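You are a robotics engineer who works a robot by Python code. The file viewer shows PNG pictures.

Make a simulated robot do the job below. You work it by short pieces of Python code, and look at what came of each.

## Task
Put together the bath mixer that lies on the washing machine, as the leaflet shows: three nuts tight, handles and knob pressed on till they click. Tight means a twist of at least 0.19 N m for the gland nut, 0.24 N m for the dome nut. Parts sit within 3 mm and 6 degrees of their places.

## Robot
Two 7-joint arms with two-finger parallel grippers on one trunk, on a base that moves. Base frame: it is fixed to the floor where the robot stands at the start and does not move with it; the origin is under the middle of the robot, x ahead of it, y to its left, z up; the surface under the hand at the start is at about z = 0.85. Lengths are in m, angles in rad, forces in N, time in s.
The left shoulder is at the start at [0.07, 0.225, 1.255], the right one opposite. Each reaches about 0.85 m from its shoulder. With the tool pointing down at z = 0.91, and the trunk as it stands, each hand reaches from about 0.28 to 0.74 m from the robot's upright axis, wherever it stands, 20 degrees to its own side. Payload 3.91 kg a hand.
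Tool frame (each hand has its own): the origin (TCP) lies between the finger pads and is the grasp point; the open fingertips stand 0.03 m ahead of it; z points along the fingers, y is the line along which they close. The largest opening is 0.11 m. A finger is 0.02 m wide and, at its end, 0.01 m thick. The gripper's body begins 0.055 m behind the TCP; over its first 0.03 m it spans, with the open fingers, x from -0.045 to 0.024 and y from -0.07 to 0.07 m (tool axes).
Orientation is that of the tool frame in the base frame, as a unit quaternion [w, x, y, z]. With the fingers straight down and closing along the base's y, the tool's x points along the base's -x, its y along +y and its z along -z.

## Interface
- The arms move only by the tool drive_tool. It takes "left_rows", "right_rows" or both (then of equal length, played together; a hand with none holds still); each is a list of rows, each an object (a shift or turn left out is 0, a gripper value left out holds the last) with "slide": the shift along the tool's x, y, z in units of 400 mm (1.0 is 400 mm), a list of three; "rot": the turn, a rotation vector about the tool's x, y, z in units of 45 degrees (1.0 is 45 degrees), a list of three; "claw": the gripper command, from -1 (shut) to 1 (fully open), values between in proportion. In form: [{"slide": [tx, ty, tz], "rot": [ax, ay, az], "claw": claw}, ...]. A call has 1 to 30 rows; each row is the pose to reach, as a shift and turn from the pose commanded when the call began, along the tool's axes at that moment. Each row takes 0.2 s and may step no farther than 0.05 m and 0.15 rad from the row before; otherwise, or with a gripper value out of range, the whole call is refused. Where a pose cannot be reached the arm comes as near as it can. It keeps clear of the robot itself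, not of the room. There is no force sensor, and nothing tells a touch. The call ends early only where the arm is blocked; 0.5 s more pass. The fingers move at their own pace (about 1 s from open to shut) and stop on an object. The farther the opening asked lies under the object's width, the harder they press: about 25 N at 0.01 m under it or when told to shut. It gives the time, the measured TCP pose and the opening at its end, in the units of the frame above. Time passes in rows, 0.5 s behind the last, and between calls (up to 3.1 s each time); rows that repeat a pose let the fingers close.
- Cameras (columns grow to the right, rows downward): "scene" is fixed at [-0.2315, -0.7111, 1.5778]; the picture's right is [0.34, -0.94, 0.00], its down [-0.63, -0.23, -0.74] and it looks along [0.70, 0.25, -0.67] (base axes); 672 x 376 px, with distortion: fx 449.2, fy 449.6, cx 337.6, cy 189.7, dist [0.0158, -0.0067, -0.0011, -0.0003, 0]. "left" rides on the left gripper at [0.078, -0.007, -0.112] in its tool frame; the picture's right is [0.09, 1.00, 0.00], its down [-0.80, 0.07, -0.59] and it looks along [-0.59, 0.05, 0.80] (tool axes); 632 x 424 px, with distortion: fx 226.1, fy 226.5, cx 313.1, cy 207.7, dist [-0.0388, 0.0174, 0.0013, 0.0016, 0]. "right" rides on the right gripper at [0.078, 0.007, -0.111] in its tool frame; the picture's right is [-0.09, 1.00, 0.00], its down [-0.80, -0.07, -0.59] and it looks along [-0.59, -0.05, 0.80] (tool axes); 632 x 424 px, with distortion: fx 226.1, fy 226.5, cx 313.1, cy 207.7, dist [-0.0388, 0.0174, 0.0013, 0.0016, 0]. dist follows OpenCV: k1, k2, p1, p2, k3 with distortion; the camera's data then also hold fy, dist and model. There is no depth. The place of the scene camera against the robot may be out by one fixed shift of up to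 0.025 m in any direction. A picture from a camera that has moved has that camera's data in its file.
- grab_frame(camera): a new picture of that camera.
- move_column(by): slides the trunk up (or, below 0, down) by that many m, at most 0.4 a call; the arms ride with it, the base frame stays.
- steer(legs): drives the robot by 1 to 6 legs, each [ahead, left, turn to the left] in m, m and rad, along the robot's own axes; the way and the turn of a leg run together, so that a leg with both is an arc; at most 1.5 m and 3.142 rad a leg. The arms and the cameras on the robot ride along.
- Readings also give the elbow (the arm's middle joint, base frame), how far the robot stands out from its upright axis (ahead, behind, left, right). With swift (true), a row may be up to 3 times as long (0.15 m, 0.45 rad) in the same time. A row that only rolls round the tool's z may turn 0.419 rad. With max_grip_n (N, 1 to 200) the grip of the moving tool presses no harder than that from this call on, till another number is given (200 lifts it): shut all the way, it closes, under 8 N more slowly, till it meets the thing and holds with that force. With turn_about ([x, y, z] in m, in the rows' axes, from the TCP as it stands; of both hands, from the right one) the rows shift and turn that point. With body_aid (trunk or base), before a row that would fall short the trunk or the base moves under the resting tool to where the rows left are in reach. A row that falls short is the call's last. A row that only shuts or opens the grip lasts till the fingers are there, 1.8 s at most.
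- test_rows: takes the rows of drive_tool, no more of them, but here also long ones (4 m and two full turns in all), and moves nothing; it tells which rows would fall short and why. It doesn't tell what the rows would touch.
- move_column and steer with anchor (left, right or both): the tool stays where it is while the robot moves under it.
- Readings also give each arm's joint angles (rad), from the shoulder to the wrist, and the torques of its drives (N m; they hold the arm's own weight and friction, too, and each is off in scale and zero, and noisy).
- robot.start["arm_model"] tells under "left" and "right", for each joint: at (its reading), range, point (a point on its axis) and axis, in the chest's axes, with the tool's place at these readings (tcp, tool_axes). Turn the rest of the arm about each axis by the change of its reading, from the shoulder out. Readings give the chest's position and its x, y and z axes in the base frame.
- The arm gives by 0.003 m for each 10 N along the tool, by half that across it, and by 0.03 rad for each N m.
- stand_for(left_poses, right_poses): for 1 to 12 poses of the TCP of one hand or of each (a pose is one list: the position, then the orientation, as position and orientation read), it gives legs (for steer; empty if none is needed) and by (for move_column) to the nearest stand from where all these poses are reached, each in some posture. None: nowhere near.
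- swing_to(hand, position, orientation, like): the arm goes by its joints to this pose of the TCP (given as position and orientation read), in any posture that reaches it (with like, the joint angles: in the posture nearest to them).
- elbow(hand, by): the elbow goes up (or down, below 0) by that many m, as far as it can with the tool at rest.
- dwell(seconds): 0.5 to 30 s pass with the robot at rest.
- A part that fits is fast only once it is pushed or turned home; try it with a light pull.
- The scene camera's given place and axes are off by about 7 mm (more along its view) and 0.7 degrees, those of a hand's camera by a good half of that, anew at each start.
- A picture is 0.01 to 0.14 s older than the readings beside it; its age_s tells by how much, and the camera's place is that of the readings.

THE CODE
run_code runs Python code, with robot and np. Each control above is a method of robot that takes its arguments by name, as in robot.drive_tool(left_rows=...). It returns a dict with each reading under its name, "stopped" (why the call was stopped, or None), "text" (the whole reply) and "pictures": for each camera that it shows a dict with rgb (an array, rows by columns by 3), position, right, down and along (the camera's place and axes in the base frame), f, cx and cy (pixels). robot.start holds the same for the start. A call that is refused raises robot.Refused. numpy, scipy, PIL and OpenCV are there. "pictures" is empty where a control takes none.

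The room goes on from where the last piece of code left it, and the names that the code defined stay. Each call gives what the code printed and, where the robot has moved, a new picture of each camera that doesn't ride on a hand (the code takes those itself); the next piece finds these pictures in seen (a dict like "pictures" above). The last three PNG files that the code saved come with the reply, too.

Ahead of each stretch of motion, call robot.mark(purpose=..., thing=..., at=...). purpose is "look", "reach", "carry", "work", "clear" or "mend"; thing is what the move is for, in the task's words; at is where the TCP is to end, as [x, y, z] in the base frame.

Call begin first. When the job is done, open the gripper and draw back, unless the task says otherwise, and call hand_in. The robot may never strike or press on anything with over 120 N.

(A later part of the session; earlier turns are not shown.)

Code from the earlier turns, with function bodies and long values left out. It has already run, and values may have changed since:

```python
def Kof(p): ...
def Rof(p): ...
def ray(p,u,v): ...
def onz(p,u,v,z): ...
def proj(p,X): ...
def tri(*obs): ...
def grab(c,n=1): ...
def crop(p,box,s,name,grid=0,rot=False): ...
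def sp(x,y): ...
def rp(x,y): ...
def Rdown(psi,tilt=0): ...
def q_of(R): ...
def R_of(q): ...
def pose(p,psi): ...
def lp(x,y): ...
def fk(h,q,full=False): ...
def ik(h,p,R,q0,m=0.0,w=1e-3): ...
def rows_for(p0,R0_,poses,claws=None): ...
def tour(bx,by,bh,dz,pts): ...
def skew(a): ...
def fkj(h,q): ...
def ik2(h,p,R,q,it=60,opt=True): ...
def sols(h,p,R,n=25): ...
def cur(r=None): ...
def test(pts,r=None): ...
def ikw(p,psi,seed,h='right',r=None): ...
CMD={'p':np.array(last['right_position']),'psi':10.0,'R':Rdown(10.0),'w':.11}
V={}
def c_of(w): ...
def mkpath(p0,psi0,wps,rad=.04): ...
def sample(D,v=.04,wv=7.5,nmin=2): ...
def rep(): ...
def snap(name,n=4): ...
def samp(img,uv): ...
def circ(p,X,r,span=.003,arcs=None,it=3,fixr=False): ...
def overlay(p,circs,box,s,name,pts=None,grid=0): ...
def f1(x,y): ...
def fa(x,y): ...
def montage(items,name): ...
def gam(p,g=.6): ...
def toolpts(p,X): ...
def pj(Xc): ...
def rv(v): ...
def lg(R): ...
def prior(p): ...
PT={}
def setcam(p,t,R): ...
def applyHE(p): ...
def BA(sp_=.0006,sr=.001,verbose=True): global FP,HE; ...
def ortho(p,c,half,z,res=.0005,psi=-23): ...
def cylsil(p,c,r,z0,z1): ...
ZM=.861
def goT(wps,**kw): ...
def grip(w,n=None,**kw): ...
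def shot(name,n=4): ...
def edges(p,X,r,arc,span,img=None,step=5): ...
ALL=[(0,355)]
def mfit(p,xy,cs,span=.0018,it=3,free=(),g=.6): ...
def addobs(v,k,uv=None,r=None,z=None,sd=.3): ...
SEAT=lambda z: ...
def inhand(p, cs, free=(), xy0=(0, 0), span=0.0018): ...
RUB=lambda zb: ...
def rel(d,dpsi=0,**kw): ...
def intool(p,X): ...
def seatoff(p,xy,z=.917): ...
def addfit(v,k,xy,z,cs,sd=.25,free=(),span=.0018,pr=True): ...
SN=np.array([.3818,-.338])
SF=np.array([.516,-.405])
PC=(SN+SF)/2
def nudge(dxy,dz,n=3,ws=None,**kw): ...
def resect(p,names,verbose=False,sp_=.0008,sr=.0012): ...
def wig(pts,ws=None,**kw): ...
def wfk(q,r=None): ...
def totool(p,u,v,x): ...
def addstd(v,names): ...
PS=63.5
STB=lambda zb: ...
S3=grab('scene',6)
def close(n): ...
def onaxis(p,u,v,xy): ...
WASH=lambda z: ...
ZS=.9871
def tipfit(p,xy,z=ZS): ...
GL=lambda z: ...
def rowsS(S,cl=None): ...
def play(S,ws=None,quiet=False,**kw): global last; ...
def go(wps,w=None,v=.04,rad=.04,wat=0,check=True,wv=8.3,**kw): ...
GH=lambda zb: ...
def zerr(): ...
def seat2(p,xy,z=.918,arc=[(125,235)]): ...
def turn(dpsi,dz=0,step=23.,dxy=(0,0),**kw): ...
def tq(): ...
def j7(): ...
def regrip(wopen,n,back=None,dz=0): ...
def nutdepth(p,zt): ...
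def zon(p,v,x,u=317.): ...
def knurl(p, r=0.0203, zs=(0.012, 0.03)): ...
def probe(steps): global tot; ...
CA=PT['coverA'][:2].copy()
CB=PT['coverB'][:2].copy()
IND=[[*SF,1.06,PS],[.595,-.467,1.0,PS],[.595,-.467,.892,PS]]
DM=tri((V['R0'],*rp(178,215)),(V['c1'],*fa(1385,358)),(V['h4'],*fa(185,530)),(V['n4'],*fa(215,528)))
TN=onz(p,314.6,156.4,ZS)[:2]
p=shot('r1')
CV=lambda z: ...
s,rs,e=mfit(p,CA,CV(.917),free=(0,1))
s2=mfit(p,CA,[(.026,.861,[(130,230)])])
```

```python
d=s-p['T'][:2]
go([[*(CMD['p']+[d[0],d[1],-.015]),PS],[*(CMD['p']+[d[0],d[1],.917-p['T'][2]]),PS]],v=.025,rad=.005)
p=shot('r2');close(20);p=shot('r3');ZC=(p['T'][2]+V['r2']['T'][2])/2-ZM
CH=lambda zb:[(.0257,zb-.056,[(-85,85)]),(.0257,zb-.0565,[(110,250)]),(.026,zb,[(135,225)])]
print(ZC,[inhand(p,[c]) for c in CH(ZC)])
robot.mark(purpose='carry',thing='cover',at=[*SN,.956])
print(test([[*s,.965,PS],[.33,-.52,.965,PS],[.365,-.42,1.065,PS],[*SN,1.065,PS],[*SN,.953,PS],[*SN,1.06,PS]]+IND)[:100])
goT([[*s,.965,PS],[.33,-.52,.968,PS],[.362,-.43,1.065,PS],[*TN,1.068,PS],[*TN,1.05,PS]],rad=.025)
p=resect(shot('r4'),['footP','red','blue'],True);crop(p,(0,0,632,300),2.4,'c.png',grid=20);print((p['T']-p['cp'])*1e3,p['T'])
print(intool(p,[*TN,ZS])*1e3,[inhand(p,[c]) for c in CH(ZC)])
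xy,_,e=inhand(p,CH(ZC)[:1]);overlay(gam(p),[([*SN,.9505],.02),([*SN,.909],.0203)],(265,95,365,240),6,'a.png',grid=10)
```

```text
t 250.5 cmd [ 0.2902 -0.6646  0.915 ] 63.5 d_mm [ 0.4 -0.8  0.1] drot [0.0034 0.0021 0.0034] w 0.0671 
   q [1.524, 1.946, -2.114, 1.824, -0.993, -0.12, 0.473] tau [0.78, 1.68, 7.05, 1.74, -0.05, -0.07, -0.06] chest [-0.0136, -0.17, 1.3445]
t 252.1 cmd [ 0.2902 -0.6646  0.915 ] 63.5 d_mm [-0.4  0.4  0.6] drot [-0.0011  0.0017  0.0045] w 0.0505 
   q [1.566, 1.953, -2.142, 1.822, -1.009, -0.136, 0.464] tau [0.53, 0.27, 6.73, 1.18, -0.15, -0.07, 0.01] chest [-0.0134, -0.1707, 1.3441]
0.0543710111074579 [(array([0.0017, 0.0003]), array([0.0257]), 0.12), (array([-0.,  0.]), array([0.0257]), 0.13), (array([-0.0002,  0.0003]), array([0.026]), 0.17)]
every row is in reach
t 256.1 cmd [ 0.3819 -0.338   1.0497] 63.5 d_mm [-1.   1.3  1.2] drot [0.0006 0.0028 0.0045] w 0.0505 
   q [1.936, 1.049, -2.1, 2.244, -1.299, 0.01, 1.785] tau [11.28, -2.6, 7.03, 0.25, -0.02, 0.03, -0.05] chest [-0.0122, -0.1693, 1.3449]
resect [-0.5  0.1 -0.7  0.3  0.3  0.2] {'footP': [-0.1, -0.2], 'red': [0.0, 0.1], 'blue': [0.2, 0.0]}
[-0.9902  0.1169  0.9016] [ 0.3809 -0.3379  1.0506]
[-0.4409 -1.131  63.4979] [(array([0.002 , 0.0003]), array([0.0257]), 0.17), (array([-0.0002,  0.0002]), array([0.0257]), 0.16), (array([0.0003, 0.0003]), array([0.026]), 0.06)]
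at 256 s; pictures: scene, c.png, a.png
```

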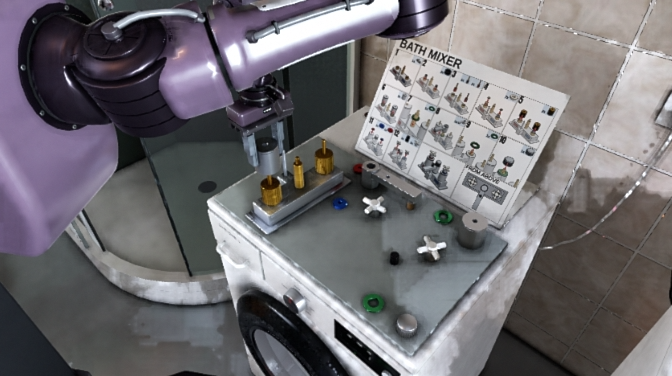

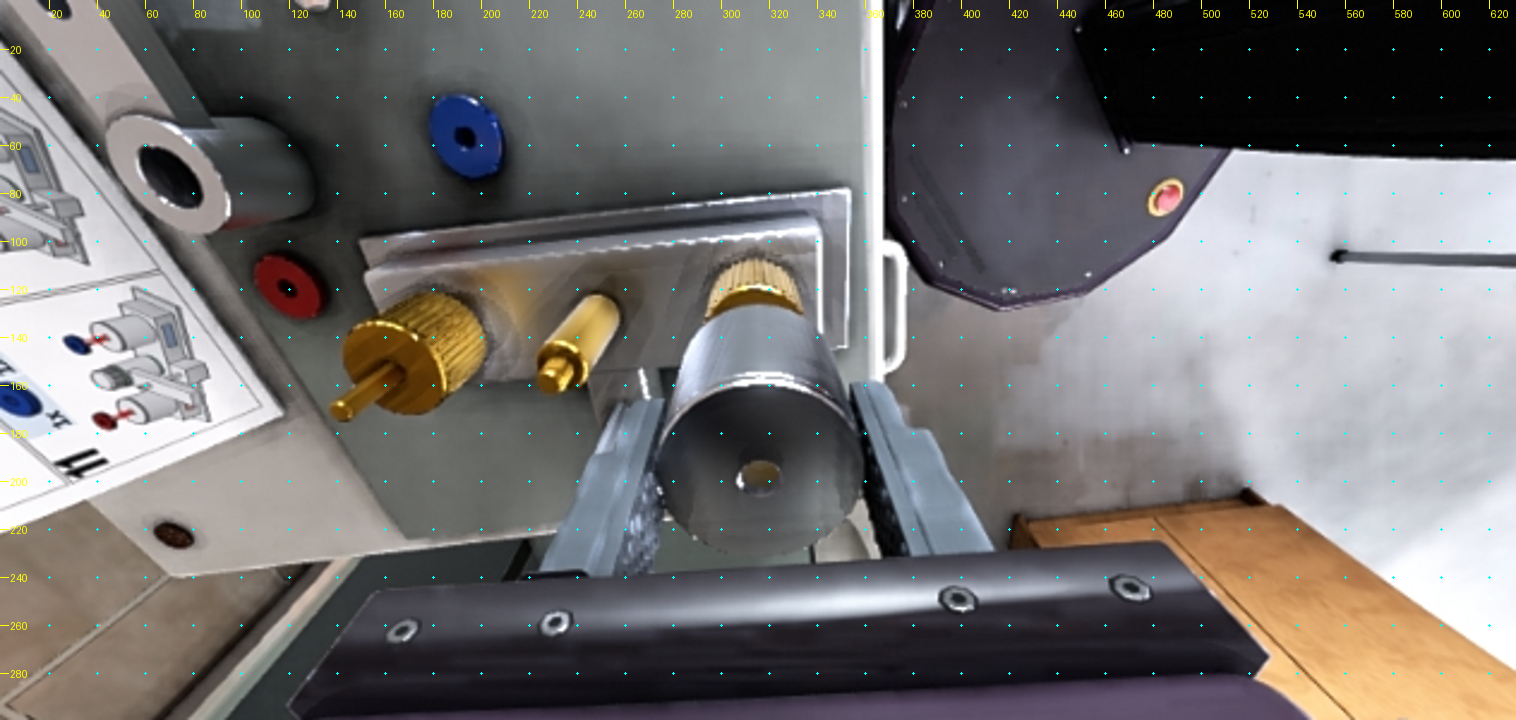

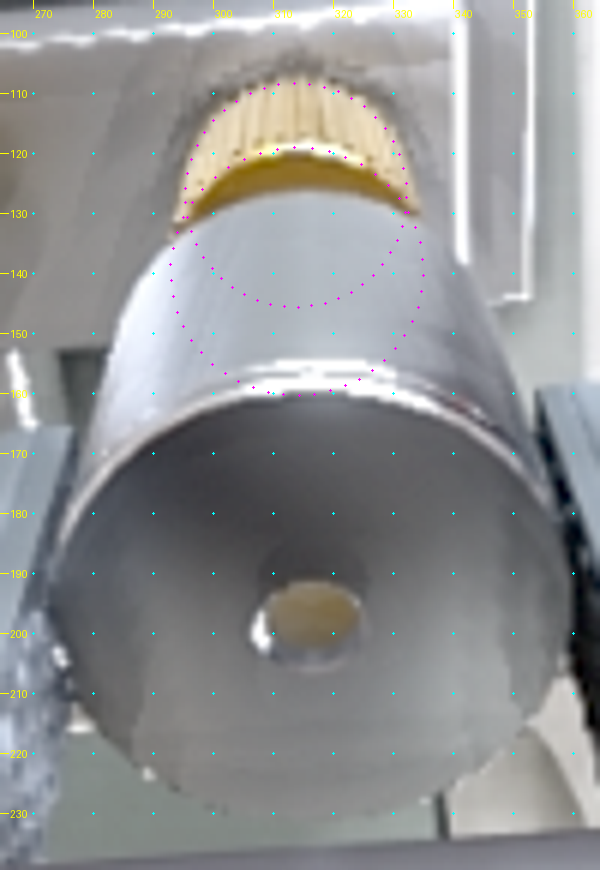

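```python
for v in ['r3','r4']:
    print([(zt,*inhand(V[v],[(.0258,zt,[(-100,-50),(50,100)])],free=(0,))) for zt in [-.003,-.0015,0]])
    print([(zt,*inhand(V[v],[(.0047,zt,ALL)],free=(0,))) for zt in [-.0015,0]])
print(mfit(V['r1'],s,[(.0258,.917,[(-100,-50),(50,100)])],free=(0,)),mfit(V['r1'],s,[(.0047,.917,ALL)],free=(0,)))
print(V['r2']['T'],V['r3']['T'],intool(V['r3'],[*s,.917]))
```

```text
[(-0.003, array([0.0019, 0.0002]), array([0.025]), 0.2), (-0.0015, array([0.001 , 0.0001]), array([0.0254]), 0.19), (0, array([-0.0001,  0.0001]), array([0.0256]), 0.21)]
[(-0.0015, array([0.0015, 0.0005]), array([0.0048]), 0.14), (0, array([0.0005, 0.0004]), array([0.0049]), 0.14)]
[(-0.003, array([0.0023, 0.0001]), array([0.0249]), 0.07), (-0.0015, array([0.0013, 0.0001]), array([0.0253]), 0.11), (0, array([ 0.0003, -0.    ]), array([0.0256]), 0.11)]
[(-0.0015, array([ 0.0014, -0.0002]), array([0.0049]), 0.16), (0, array([0.0005, 0.0002]), array([0.0049]), 0.17)]
(array([ 0.2894, -0.6642]), array([0.0258]), 0.08) (array([ 0.2897, -0.6641]), array([0.0046]), 0.13)
[ 0.2905 -0.6653  0.9153] [ 0.2901 -0.6647  0.9154] [ 0.      0.0009 -0.0016]
at 256 s; pictures: none, as the robot has not moved
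```

```python
HC=np.array([.5,.15])
def lower_to(dxy,z,T,v=.02):
    d=CMD['R']@np.array([dxy[0],dxy[1],0])*1e-3;c=CMD['p'].copy();dz=z-T[2]
    return go([[*(c+d+[0,0,min(-.001,dz*.15)]),CMD['psi']],[*(c+d+[0,0,dz]),CMD['psi']]],v=v,rad=.002)
lower_to([-.95,-1.3],.997,p['T'])
p=resect(shot('r5'),['footP','red','blue'],True);o=intool(p,[*TN,ZS])[:2]*1e3-HC;print(p['T'],o)
o=np.clip(o,-1.2,1.2)*.85
wig([(*o,-1),(*o,-4),(*o,-7),(*o,-10),(*o,-12)])
p=resect(shot('r6'),['footP','red','blue']);print(p['T'],(p['T']-p['cp'])*1e3,intool(p,[*TN,ZS])[:2]*1e3-HC)
crop(gam(p),(265,115,365,240),6,'a.png',grid=10)
```

```text
t 257.6 cmd [ 0.3835 -0.3377  0.9961] 63.5 d_mm [-0.3 -0.1  0.4] drot [-0.0004  0.0045  0.0017] w 0.0505 
   q [1.792, 1.009, -2.147, 2.166, -1.183, -0.115, 1.737] tau [12.75, -1.7, 7.1, 1.74, -0.15, 0.05, 0.02] chest [-0.0119, -0.1694, 1.3449]
resect [-0.1 -0.  -0.1  0.1 -0.1  0.3] {'footP': [-0.1, -0.1], 'red': [-0.0, 0.2], 'blue': [0.2, -0.1]}
[ 0.3831 -0.337   0.9959] [0.8826 0.4958]
t 259.0 cmd [ 0.3828 -0.3382  0.9841] 63.5 d_mm [-0.3  0.3  1.3] drot [0.0013 0.0055 0.0045] w 0.0505 
   q [1.787, 0.995, -2.183, 2.152, -1.143, -0.131, 1.728] tau [11.81, -1.4, 6.48, 1.37, -0.14, -0.05, -0.04] chest [-0.012, -0.1685, 1.3426]
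[ 0.3825 -0.3377  0.9846] [-0.2561  0.5394  0.4889] [0.071  0.2704]
at 259 s; pictures: scene, a.png
```

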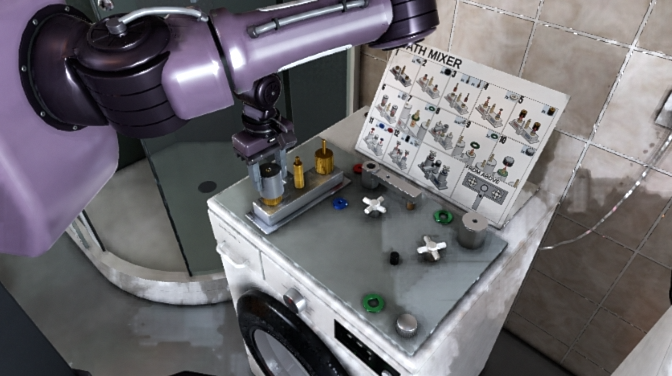

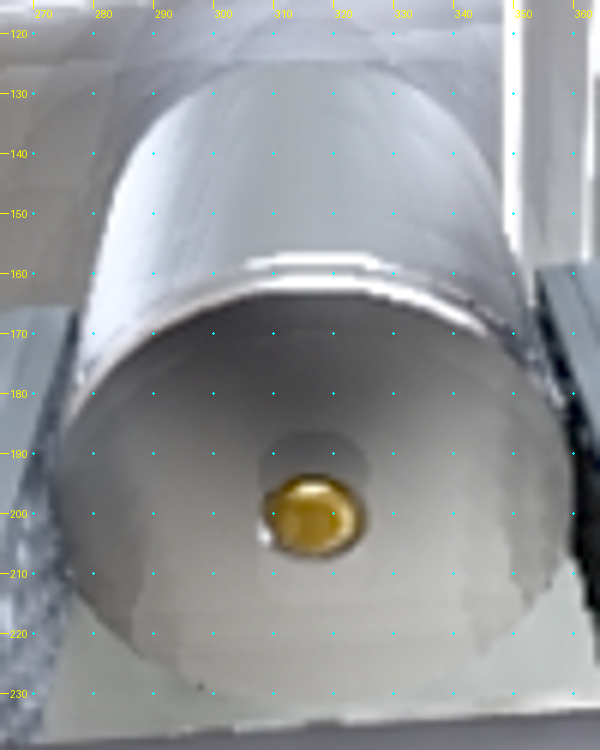

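```python
wig([(0,.2,-4),(0,.2,-11),(0,.2,-18),(0,.2,-23),(0,.2,-27),(0,.2,-30)])
p=resect(shot('r7'),['footP','red','blue']);print(p['T'],(p['T']-p['cp'])*1e3,intool(p,[*TN,ZS])[:2]*1e3-HC)
crop(gam(p),(265,115,365,240),6,'a.png',grid=10)
```

```text
t 260.4 cmd [ 0.3826 -0.3381  0.9541] 63.5 d_mm [-0.5  1.2  1.3] drot [0.0006 0.0028 0.0045] w 0.0505 
   q [1.655, 0.988, -2.14, 2.093, -1.108, -0.201, 1.679] tau [11.17, 0.18, 5.95, 2.39, 0.04, 0.05, 0.01] chest [-0.0119, -0.1686, 1.3444]
[ 0.3818 -0.3375  0.955 ] [-0.8069  0.5678  0.9412] [-0.1212 -0.3784]
at 260 s; pictures: scene, a.png
```

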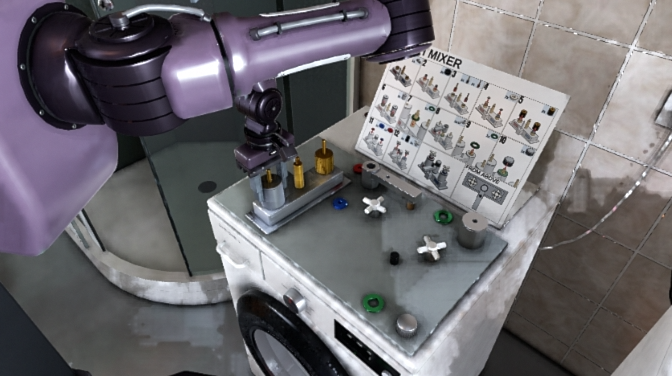

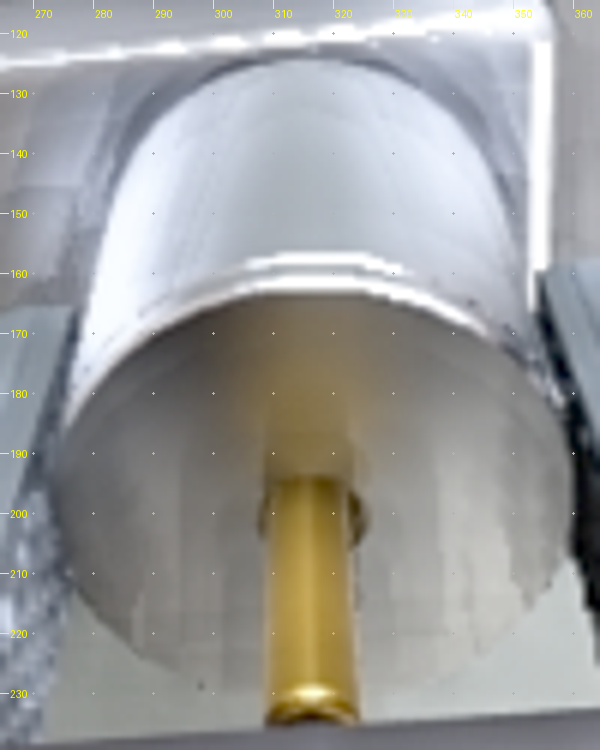

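```python
wig([(0,0,-1.5),(0,0,-3.2)])
p=resect(shot('r8'),['footP','red','blue']);print(p['T'],(p['T']-p['cp'])*1e3)
robot.mark(purpose='clear',thing='cover',at=[*SN,1.04])
c=CMD['p'].copy();play(np.array([[*(c+[0,0,.003]),PS]]*3),[.067]*3,quiet=True)
goT([[*SN,1.04,PS]])
p=resect(shot('r9'),['footP','red','blue'],True);crop(p,(100,85,360,225),5.5,'a.png',grid=10)
print([(z,*mfit(p,SN,[(.0258,z,[(-100,-25),(25,100)])],free=(0,))) for z in (.954,.956,.958)])
robot.mark(purpose='reach',thing='second cover',at=[*CB,.916])
goT([[.42,-.5,1.035,PS],[.445,-.68,.98,PS],[*CB,.975,PS]],rad=.05)
p=shot('s1');crop(p,(0,0,632,300),2.4,'c.png',grid=20);print((p['T']-p['cp'])*1e3,p['T'])
s,rs,e=mfit(p,CB,[(.0258,.9165,[(-100,100)]),(.0047,.9165,ALL)],free=(0,1));print(s,rs,e,intool(p,[*s,.9]))
```

```text
t 261.1 cmd [ 0.3826 -0.3381  0.9509] 63.5 d_mm [-1.   0.7  4. ] drot [ 0.0011 -0.0017  0.0045] w 0.0505 
   q [1.651, 0.99, -2.14, 2.091, -1.105, -0.206, 1.677] tau [9.43, -1.35, 4.84, 1.3, 0.47, 0.16, -0.05] chest [-0.0141, -0.1683, 1.3444]
[ 0.3815 -0.3378  0.9547] [-1.0827  0.3275  3.7883]
t 263.0 cmd [ 0.3818 -0.338   1.0397] 63.5 d_mm [-1.3  0.4  1. ] drot [ 0.0038 -0.0023  0.0017] w 0.0675 
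   q [1.861, 1.065, -2.049, 2.234, -1.306, -0.031, 1.77] tau [10.97, -2.2, 6.45, 0.38, -0.13, 0.07, 0.0] chest [-0.0125, -0.1685, 1.3429]
resect [-0.2  0.2 -0.5  0.3  0.1  0.1] {'footP': [-0.2, -0.1], 'red': [-0.0, 0.1], 'blue': [0.2, 0.0]}
[(0.954, array([ 0.3819, -0.3374]), array([0.0249]), 0.18), (0.956, array([ 0.3815, -0.3381]), array([0.0247]), 0.18), (0.958, array([ 0.38  , -0.3395]), array([0.0255]), 0.13)]
t 266.0 cmd [ 0.4538 -0.7532  0.9747] 63.5 d_mm [-1.3 -0.  -0.5] drot [ 0.0038 -0.0023  0.0017] w 0.0675 
   q [1.674, 1.454, -2.105, 1.101, -1.182, 0.204, 0.319] tau [9.01, -0.99, 6.6, -0.79, -0.03, -0.08, 0.03] chest [-0.0124, -0.1703, 1.3469]
[-0.3093 -0.6635  0.0293] [ 0.4535 -0.7538  0.9747]
[ 0.4535 -0.7538] [0.0256 0.0045] 0.11 [ 0.0002 -0.0001  0.0747]
at 266 s; pictures: scene, a.png, c.png
```

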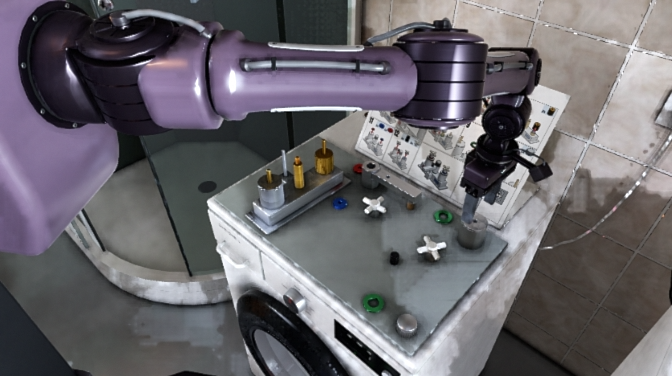

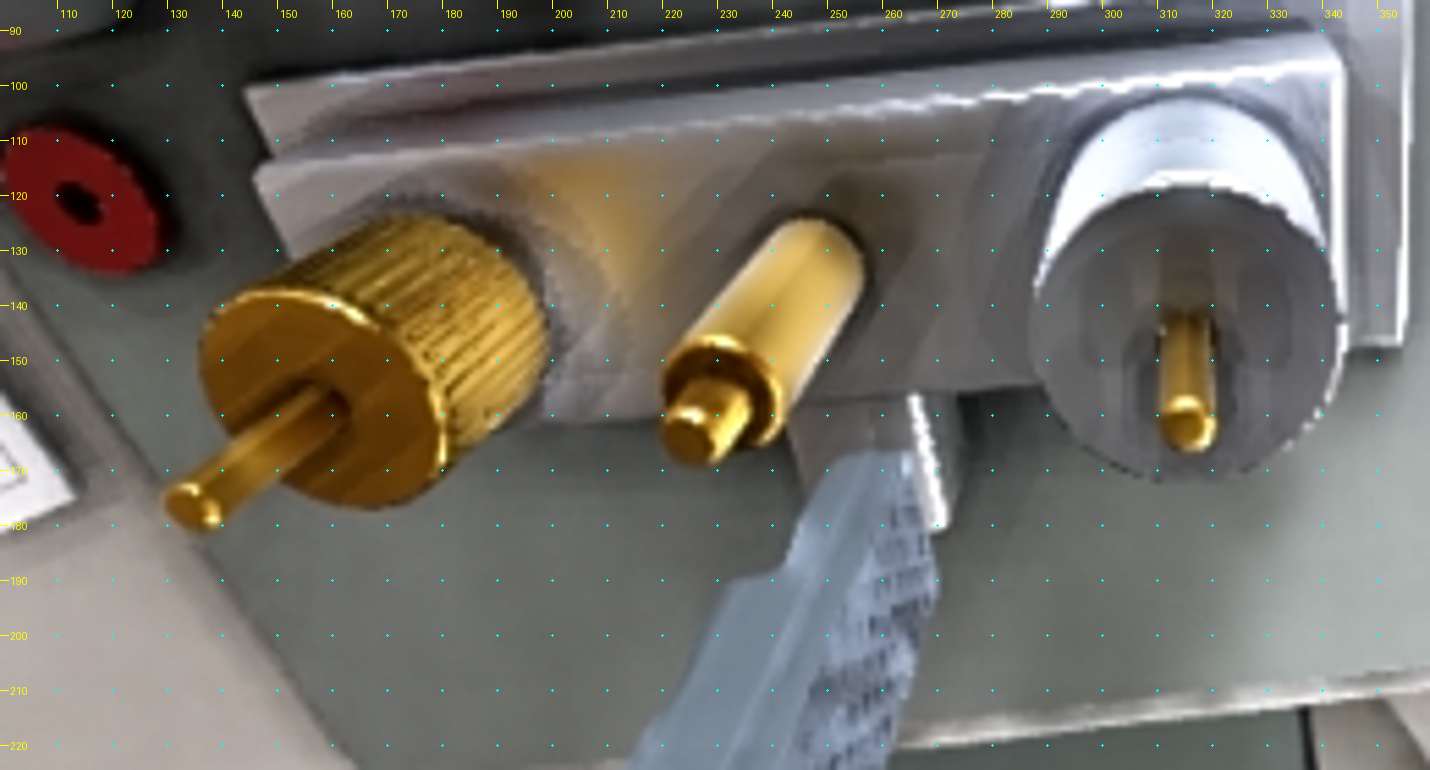

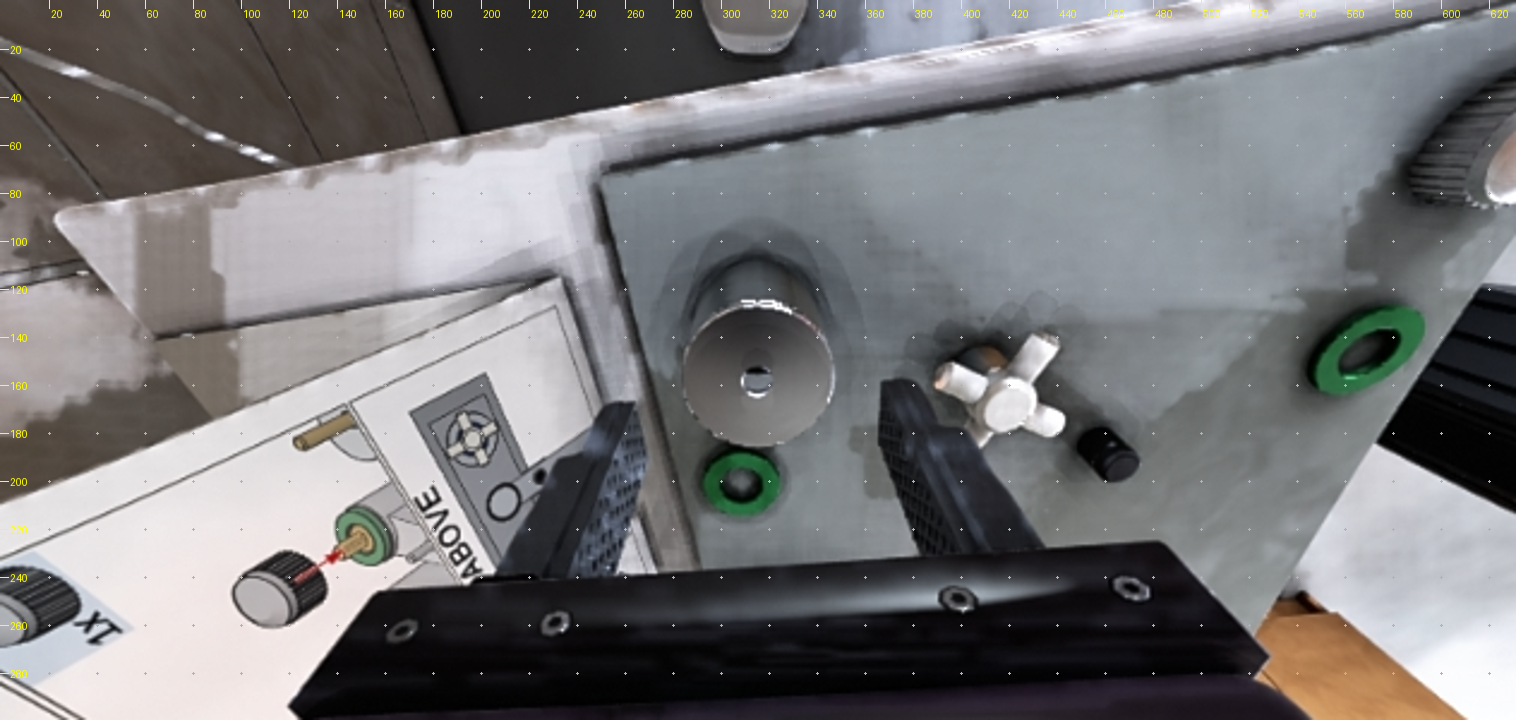

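```python
TF=onz(V['r9'],134.2,177.2,ZS-.0003)[:2];print(TF);TF=(TF+np.array([.5159,-.4051]))/2
d=s-p['T'][:2]
go([[*(CMD['p']+[d[0],d[1],-.015]),PS],[*(CMD['p']+[d[0],d[1],.916-p['T'][2]]),PS]],v=.025,rad=.005)
p=shot('s2');close(200);p=shot('s3');ZC=(p['T'][2]+V['s2']['T'][2])/2-ZM;print(ZC)
robot.mark(purpose='carry',thing='second cover',at=[*SF,.956])
goT([[*s,.99,PS],[.47,-.68,.995,PS],[.505,-.47,1.066,PS],[*TF,1.068,PS],[*TF,1.05,PS]],rad=.025)
FC=['footP','red','blue']
p=resect(shot('s4'),FC,True);crop(p,(0,0,632,300),2.4,'c.png',grid=20);print((p['T']-p['cp'])*1e3,p['T'],intool(p,[*TF,ZS])*1e3)
for v in ['s3','s4']:
    print([(zt,*inhand(V[v],[(.0258,zt,[(-100,-50),(50,100)])],free=(0,))) for zt in [-.0015,0,.0015]])
    print([(zt,*inhand(V[v],[(.0047,zt,ALL)],free=(0,))) for zt in [-.0015,0]],inhand(V[v],[(.026,ZC,[(135,225)])]))
```

```text
[ 0.5166 -0.4047]
t 267.5 cmd [ 0.4539 -0.7531  0.916 ] 63.5 d_mm [0.  1.  0.7] drot [ 0.0028 -0.0006  0.0017] w 0.0675 
   q [1.471, 1.356, -2.136, 1.028, -0.969, 0.305, 0.408] tau [9.94, 2.59, 5.32, -1.7, -0.14, -0.09, -0.08] chest [-0.0124, -0.1703, 1.3469]
t 269.2 cmd [ 0.4539 -0.7531  0.916 ] 63.5 d_mm [0.1 1.3 0.7] drot [0.     0.     0.0017] w 0.0507 
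   q [1.47, 1.354, -2.136, 1.026, -0.969, 0.304, 0.41] tau [8.9, 1.86, 4.96, -2.31, 0.03, -0.17, -0.03] chest [-0.0128, -0.17, 1.3469]
0.05561159620197009
t 272.6 cmd [ 0.5162 -0.4049  1.0497] 63.5 d_mm [-0.3 -1.3 -0.1] drot [0.0006 0.0028 0.    ] w 0.0 
   q [1.894, 0.995, -2.107, 1.71, -1.285, 0.134, 1.326] tau [14.65, -2.99, 8.15, -0.55, -0.06, 0.0, -0.02] chest [-0.0129, -0.1696, 1.3473]
resect [-0.2  0.5  0.   0.2 -0.1 -0.3] {'footP': [0.1, -0.2], 'red': [-0.2, -0.2], 'blue': [0.1, 0.5]}
[-0.1568 -0.3752  0.6853] [ 0.5161 -0.4053  1.0504] [-0.4046 -0.131  63.2852]
[(-0.0015, array([0.0017, 0.0003]), array([0.0252]), 0.12), (0, array([0.0007, 0.0003]), array([0.0256]), 0.12), (0.0015, array([-0.0003,  0.0002]), array([0.0259]), 0.13)]
[(-0.0015, array([0.0018, 0.0004]), array([0.0047]), 0.11), (0, array([0.0008, 0.0004]), array([0.0048]), 0.11)] (array([0.0001, 0.0013]), array([0.026]), 0.31)
[(-0.0015, array([0.0002, 0.0011]), array([0.0251]), 0.31), (0, array([0.0033, 0.001 ]), array([0.0263]), 0.18), (0.0015, array([-0.0005,  0.0006]), array([0.0254]), 0.26)]
[(-0.0015, array([ 0.0004, -0.0004]), array([0.0049]), 0.15), (0, array([-0.0002, -0.0005]), array([0.005]), 0.19)] (array([-0.0002, -0.0015]), array([0.026]), 0.15)
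at 273 s; pictures: scene, c.png
```

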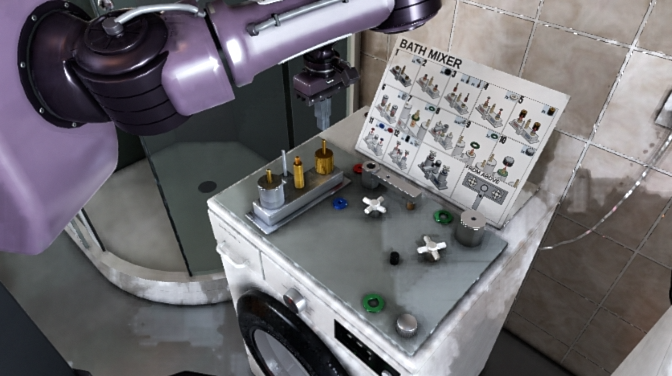

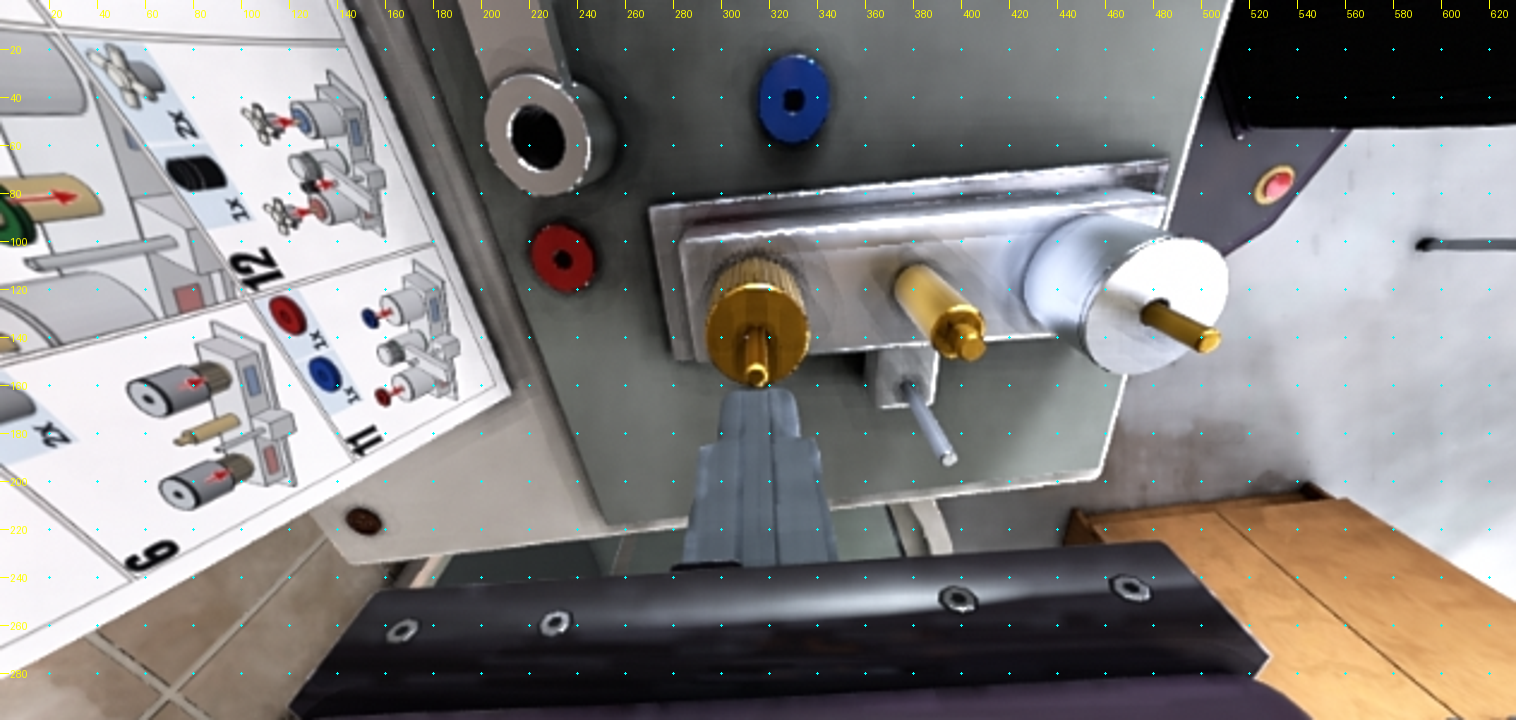

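```python
S4=grab('scene',6);montage([(gam(S3),(440,195,505,260),10),(gam(S4),(440,195,505,260),10)],'a.png')
montage([(gam(V['s2']),(260,115,370,240),6),(gam(V['s3']),(260,115,370,240),6)],'b.png')
```

```text
at 273 s; pictures: a.png, b.png
```

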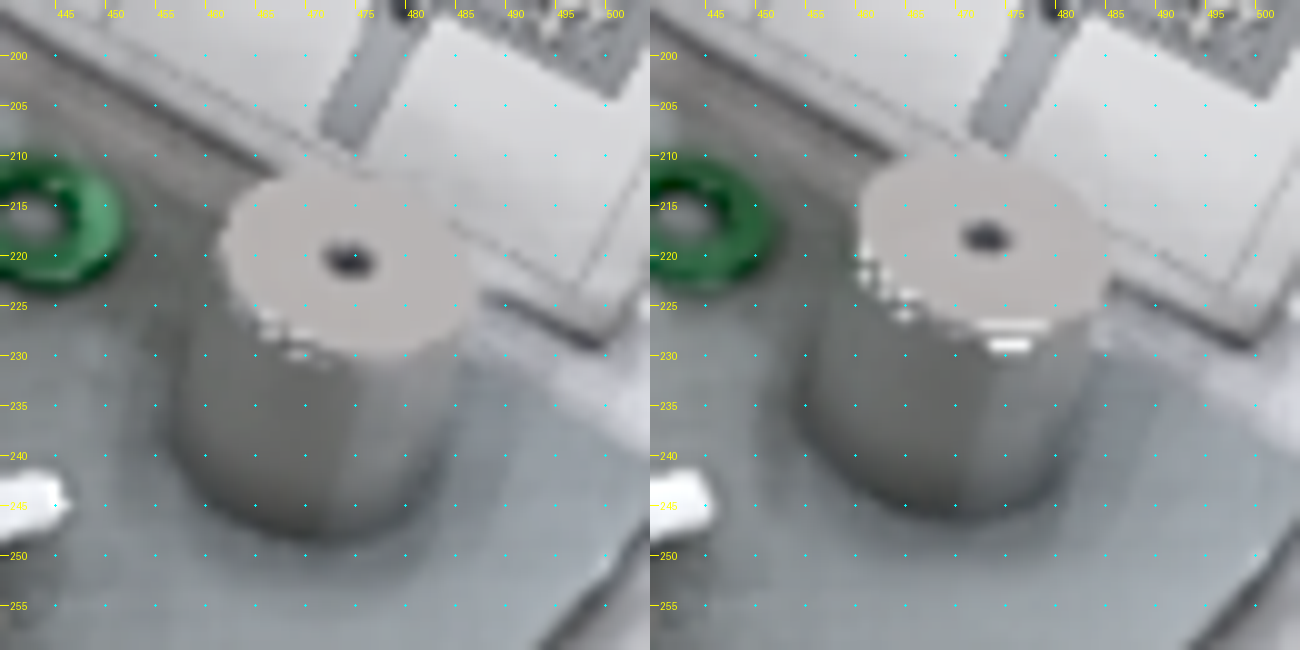

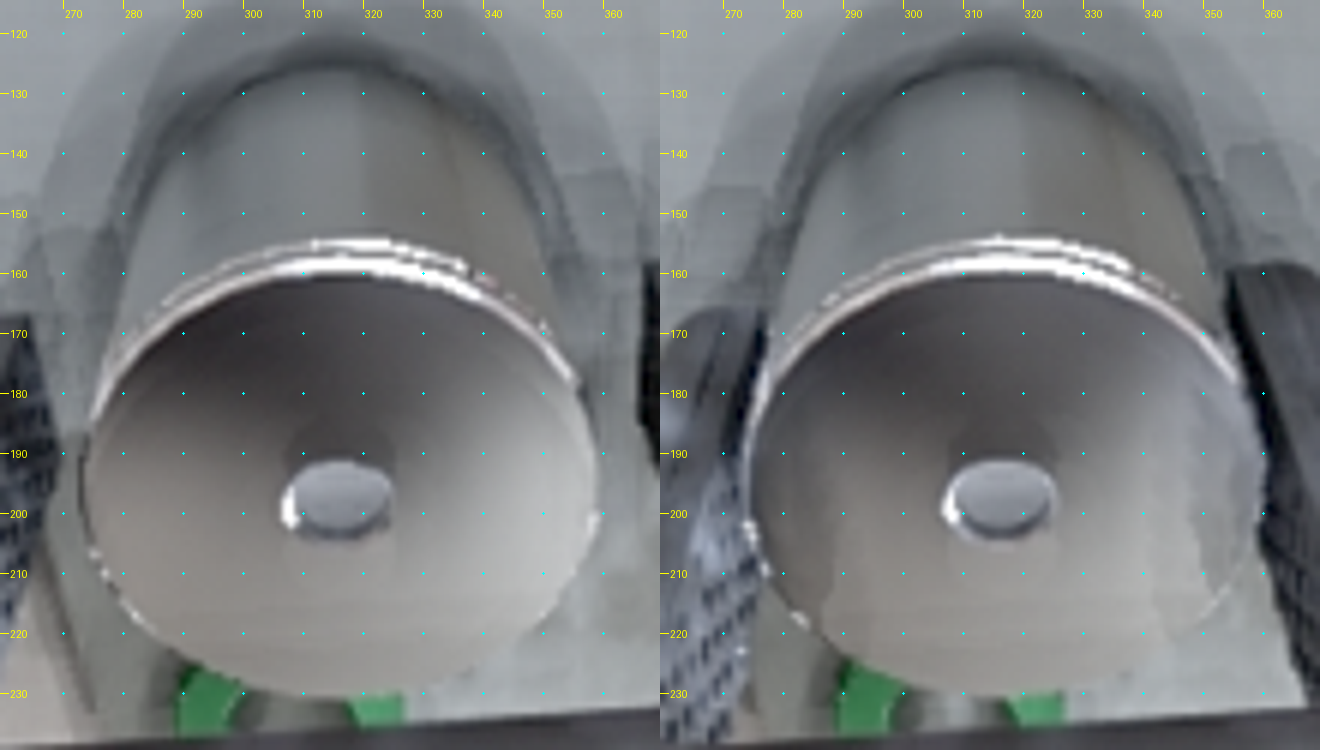

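```python
dlt=onz(S4,473,218.3,.917)-onz(S3,474.3,220.6,.917);CB2=s+dlt[:2];print(CB2)
robot.mark(purpose='mend',thing='second cover',at=[*CB2,.916])
goT([[.505,-.47,1.05,PS],[.47,-.68,.985,PS],[*CB2,.975,PS]],rad=.05,w=.068)
p=shot('s5');s,rs,e=mfit(p,CB2,[(.0258,.9165,[(-100,100)]),(.0047,.9165,ALL)],free=(0,1));print(s,rs,e,intool(p,[*s,.9]))
overlay(gam(p),[([*s,.9165],rs[0])],(265,100,365,220),6,'a.png',grid=10)
if e<.2:
    d=s-p['T'][:2]
    go([[*(CMD['p']+[d[0],d[1],-.015]),PS],[*(CMD['p']+[d[0],d[1],.916-p['T'][2]]),PS]],v=.025,rad=.005)
    p=shot('s6');close(200);p=shot('s7');ZC=(p['T'][2]+V['s6']['T'][2])/2-ZM;print(ZC)
    robot.mark(purpose='carry',thing='second cover',at=[*SF,.956])
    rel([0,0,.03],v=.012)
    p=shot('s8');montage([(gam(V['s7']),(260,115,370,240),6),(gam(p),(260,115,370,240),6)],'b.png')
```

```text
[ 0.4593 -0.7505]
t 275.6 cmd [ 0.4593 -0.7505  0.9747] 63.5 d_mm [-0.3 -1.2 -0.2] drot [0.0017 0.0011 0.0017] w 0.0684 
   q [1.724, 1.431, -2.157, 1.091, -1.189, 0.215, 0.332] tau [8.5, -2.94, 6.26, -0.94, 0.01, -0.09, 0.03] chest [-0.0122, -0.1706, 1.3431]
[ 0.4587 -0.7496] [0.0253 0.0045] 0.17 [-0.0015  0.0011  0.0752]
t 277.1 cmd [ 0.4588 -0.7485  0.9155] 63.5 d_mm [ 0.6  1.6 -0.4] drot [0.0017 0.0011 0.0017] w 0.0684 
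   q [1.511, 1.34, -2.18, 1.03, -0.969, 0.312, 0.428] tau [10.31, 1.75, 5.34, -1.78, -0.04, -0.09, -0.01] chest [-0.012, -0.1705, 1.3431]
t 278.8 cmd [ 0.4588 -0.7485  0.9155] 63.5 d_mm [ 0.6  1.5 -0. ] drot [-0.0032  0.0051  0.0017] w 0.0493 
   q [1.513, 1.342, -2.178, 1.033, -0.972, 0.304, 0.428] tau [10.06, 1.42, 5.42, -2.25, -0.07, -0.02, -0.03] chest [-0.0119, -0.1706, 1.343]
0.053795209917205655
t 280.2 cmd [ 0.4588 -0.7485  0.9455] 63.5 d_mm [-0.8  0.9  0.3] drot [-0.0032  0.0051  0.0017] w 0.0493 
   q [1.607, 1.401, -2.143, 1.082, -1.091, 0.243, 0.377] tau [9.57, -0.44, 6.16, -1.52, -0.11, -0.01, 0.03] chest [-0.012, -0.1706, 1.343]
at 280 s; pictures: scene, a.png, b.png
```

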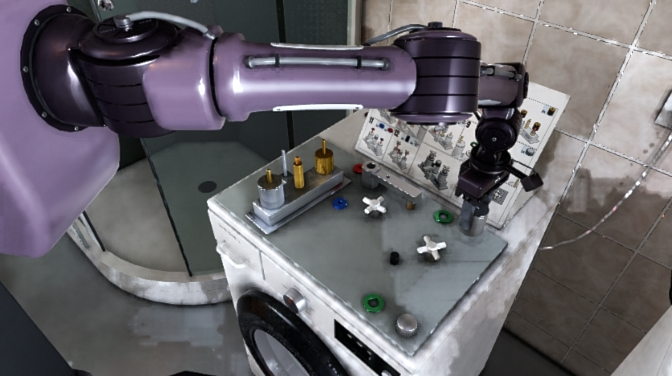

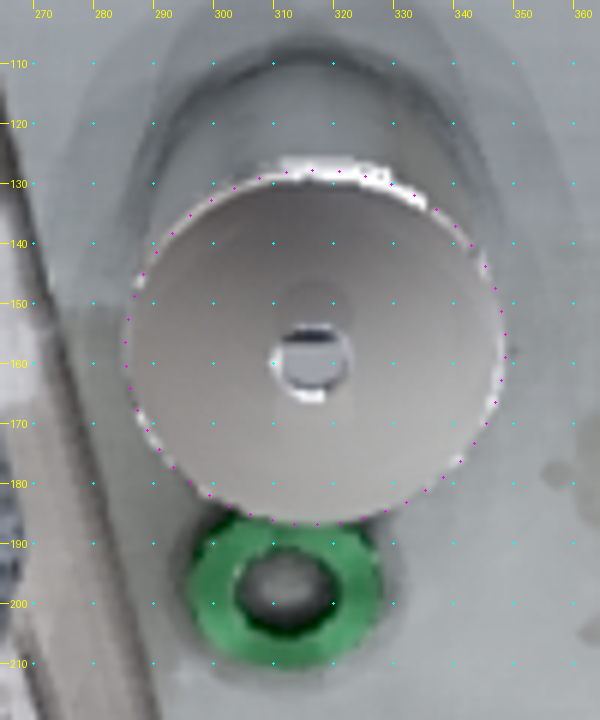

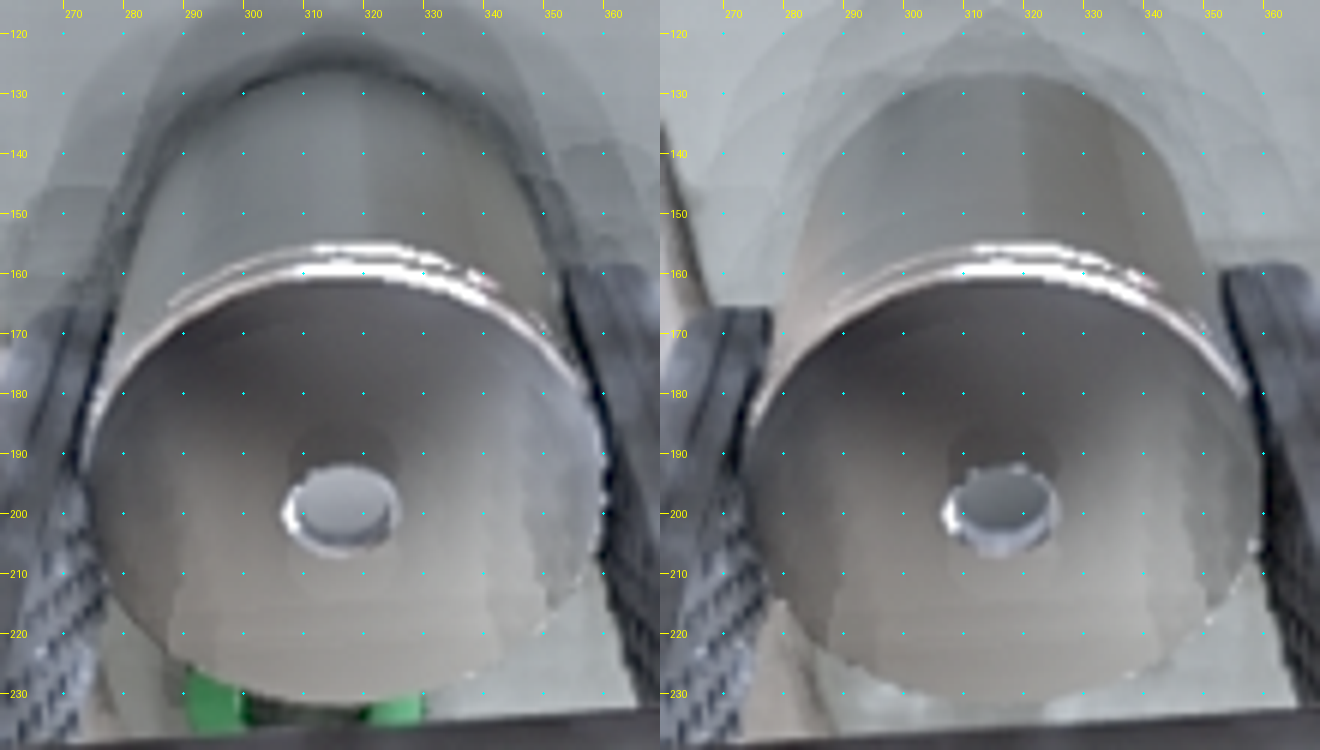

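```python
goT([[*s,.99,PS],[.47,-.68,.995,PS],[.505,-.47,1.066,PS],[*TF,1.068,PS],[*TF,1.05,PS]],rad=.025,v=.032)
p=resect(shot('s9'),FC,True);crop(gam(p),(265,95,365,240),6,'a.png',grid=10);print((p['T']-p['cp'])*1e3,p['T'],intool(p,[*TF,ZS])*1e3)
for v in ['s9']:
    print([(zt,*inhand(V[v],[(.0258,zt,[(-100,-50),(50,100)])],free=(0,))) for zt in [-.0015,0,.0015]])
    print([(zt,*inhand(V[v],[(.0047,zt,ALL)],free=(0,))) for zt in [-.0015,0]],inhand(V[v],[(.026,ZC,[(135,225)])]))
print('tip',onz(V['s4'],*fa(756,376),ZS))
```

```text
t 283.8 cmd [ 0.5162 -0.4049  1.0497] 63.5 d_mm [-0.1 -0.2  2.1] drot [ 0.0055 -0.0013  0.0017] w 0.0493 
   q [1.89, 1.004, -2.093, 1.714, -1.293, 0.133, 1.323] tau [15.51, -3.1, 8.6, -0.46, -0.12, -0.01, 0.02] chest [-0.0116, -0.1703, 1.3444]
resect [-0.6 -0.4 -0.4 -0.1  0.2 -0.4] {'footP': [0.1, -0.2], 'red': [-0.1, -0.3], 'blue': [0.1, 0.3]}
[-0.3108 -0.8631  1.5214] [ 0.5159 -0.4058  1.0512] [-0.5933 -0.0191 64.1252]
[(-0.0015, array([0.    , 0.0003]), array([0.0251]), 0.11), (0, array([-0.001 ,  0.0002]), array([0.0254]), 0.11), (0.0015, array([-0.002 ,  0.0001]), array([0.0258]), 0.1)]
[(-0.0015, array([0.0008, 0.0005]), array([0.0048]), 0.13), (0, array([-0.0002,  0.0004]), array([0.0049]), 0.14)] (array([0.0003, 0.0001]), array([0.026]), 0.08)
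tip [ 0.5168 -0.4054  0.9871]
at 284 s; pictures: scene, a.png
```

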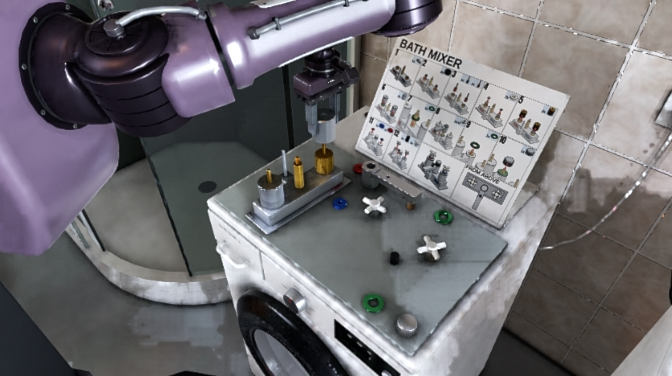

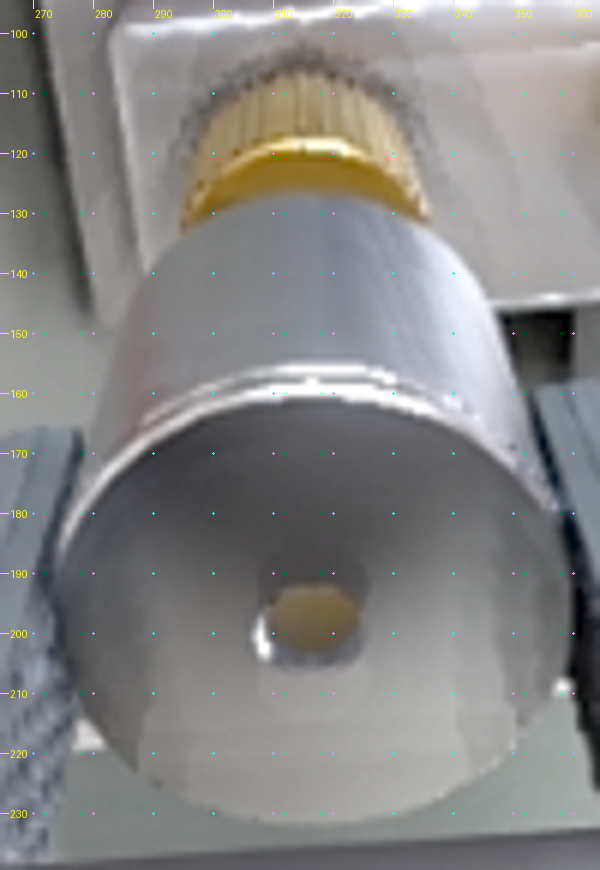

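```python
HC=np.array([.6,.3]);TF=np.array([.5164,-.4051])
lower_to(intool(p,[*TF,ZS])[:2]*1e3-HC,.996,p['T'])
p=resect(shot('s10'),FC,True);o=intool(p,[*TF,ZS])[:2]*1e3-HC;print(p['T'],o)
o=np.clip(o,-1.2,1.2)*.85
wig([(*o,-1),(*o,-4),(*o,-7),(*o,-10),(*o,-12)])
p=resect(shot('s11'),FC);print(p['T'],(p['T']-p['cp'])*1e3,intool(p,[*TF,ZS])[:2]*1e3-HC)
crop(gam(p),(265,115,365,240),6,'a.png',grid=10)
```

```text
t 285.0 cmd [ 0.5172 -0.4042  0.9945] 63.5 d_mm [-1.  -0.6  0. ] drot [ 0.0055 -0.0013  0.0017] w 0.0493 
   q [1.761, 0.976, -2.108, 1.662, -1.176, 0.072, 1.311] tau [16.18, -0.99, 8.14, 0.14, 0.0, -0.05, 0.01] chest [-0.0115, -0.1701, 1.3444]
resect [-0.8  0.3  1.4 -0.   0.3 -0.1] {'footP': [0.0, 0.2], 'red': [-0.0, 0.2], 'blue': [0.1, -0.3]}
[ 0.5157 -0.4046  0.9964] [-0.4803 -1.1862]
t 286.3 cmd [ 0.5183 -0.4043  0.9825] 63.5 d_mm [-0.7 -0.4  0.4] drot [0.0045 0.0004 0.0017] w 0.0493 
   q [1.731, 0.962, -2.112, 1.637, -1.15, 0.063, 1.302] tau [15.51, -0.76, 7.9, -0.11, 0.09, -0.04, -0.08] chest [-0.0115, -0.17, 1.3444]
[ 0.5179 -0.4042  0.9839] [-0.3685  0.0496  1.4119] [0.8673 0.6837]
at 286 s; pictures: scene, a.png
```

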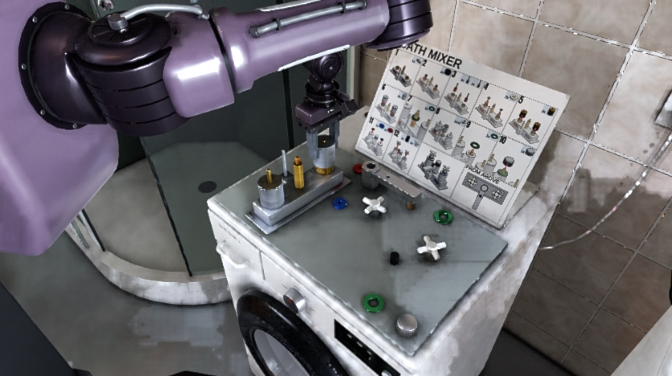

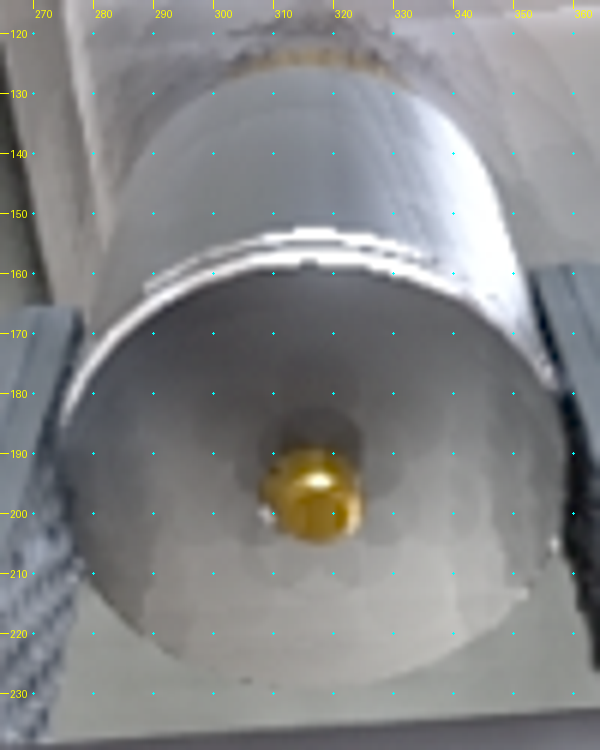

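```python
robot.mark(purpose='carry',thing='second chrome cover',at=[0.5165,-0.4048,0.955])
wig([(.7,.6,-1),(.7,.6,-5),(.7,.6,-11),(.7,.6,-17),(.7,.6,-22),(.7,.6,-25)])
print(zerr()); p=shot('s12'); print(p['T']); crop(p,(0,0,632,424),2,'a.png')
```

```text
t 287.7 cmd [ 0.5175 -0.4046  0.9575] 63.5 d_mm [-0.5 -0.4  1. ] drot [0.0045 0.0004 0.0017] w 0.0493 
   q [1.695, 0.934, -2.155, 1.607, -1.079, 0.056, 1.304] tau [16.03, -0.83, 7.9, -0.02, -0.03, -0.05, 0.01] chest [-0.0114, -0.17, 1.3443]
1.0213633299378522
[ 0.5176 -0.405   0.9581]
at 288 s; pictures: scene, a.png
```

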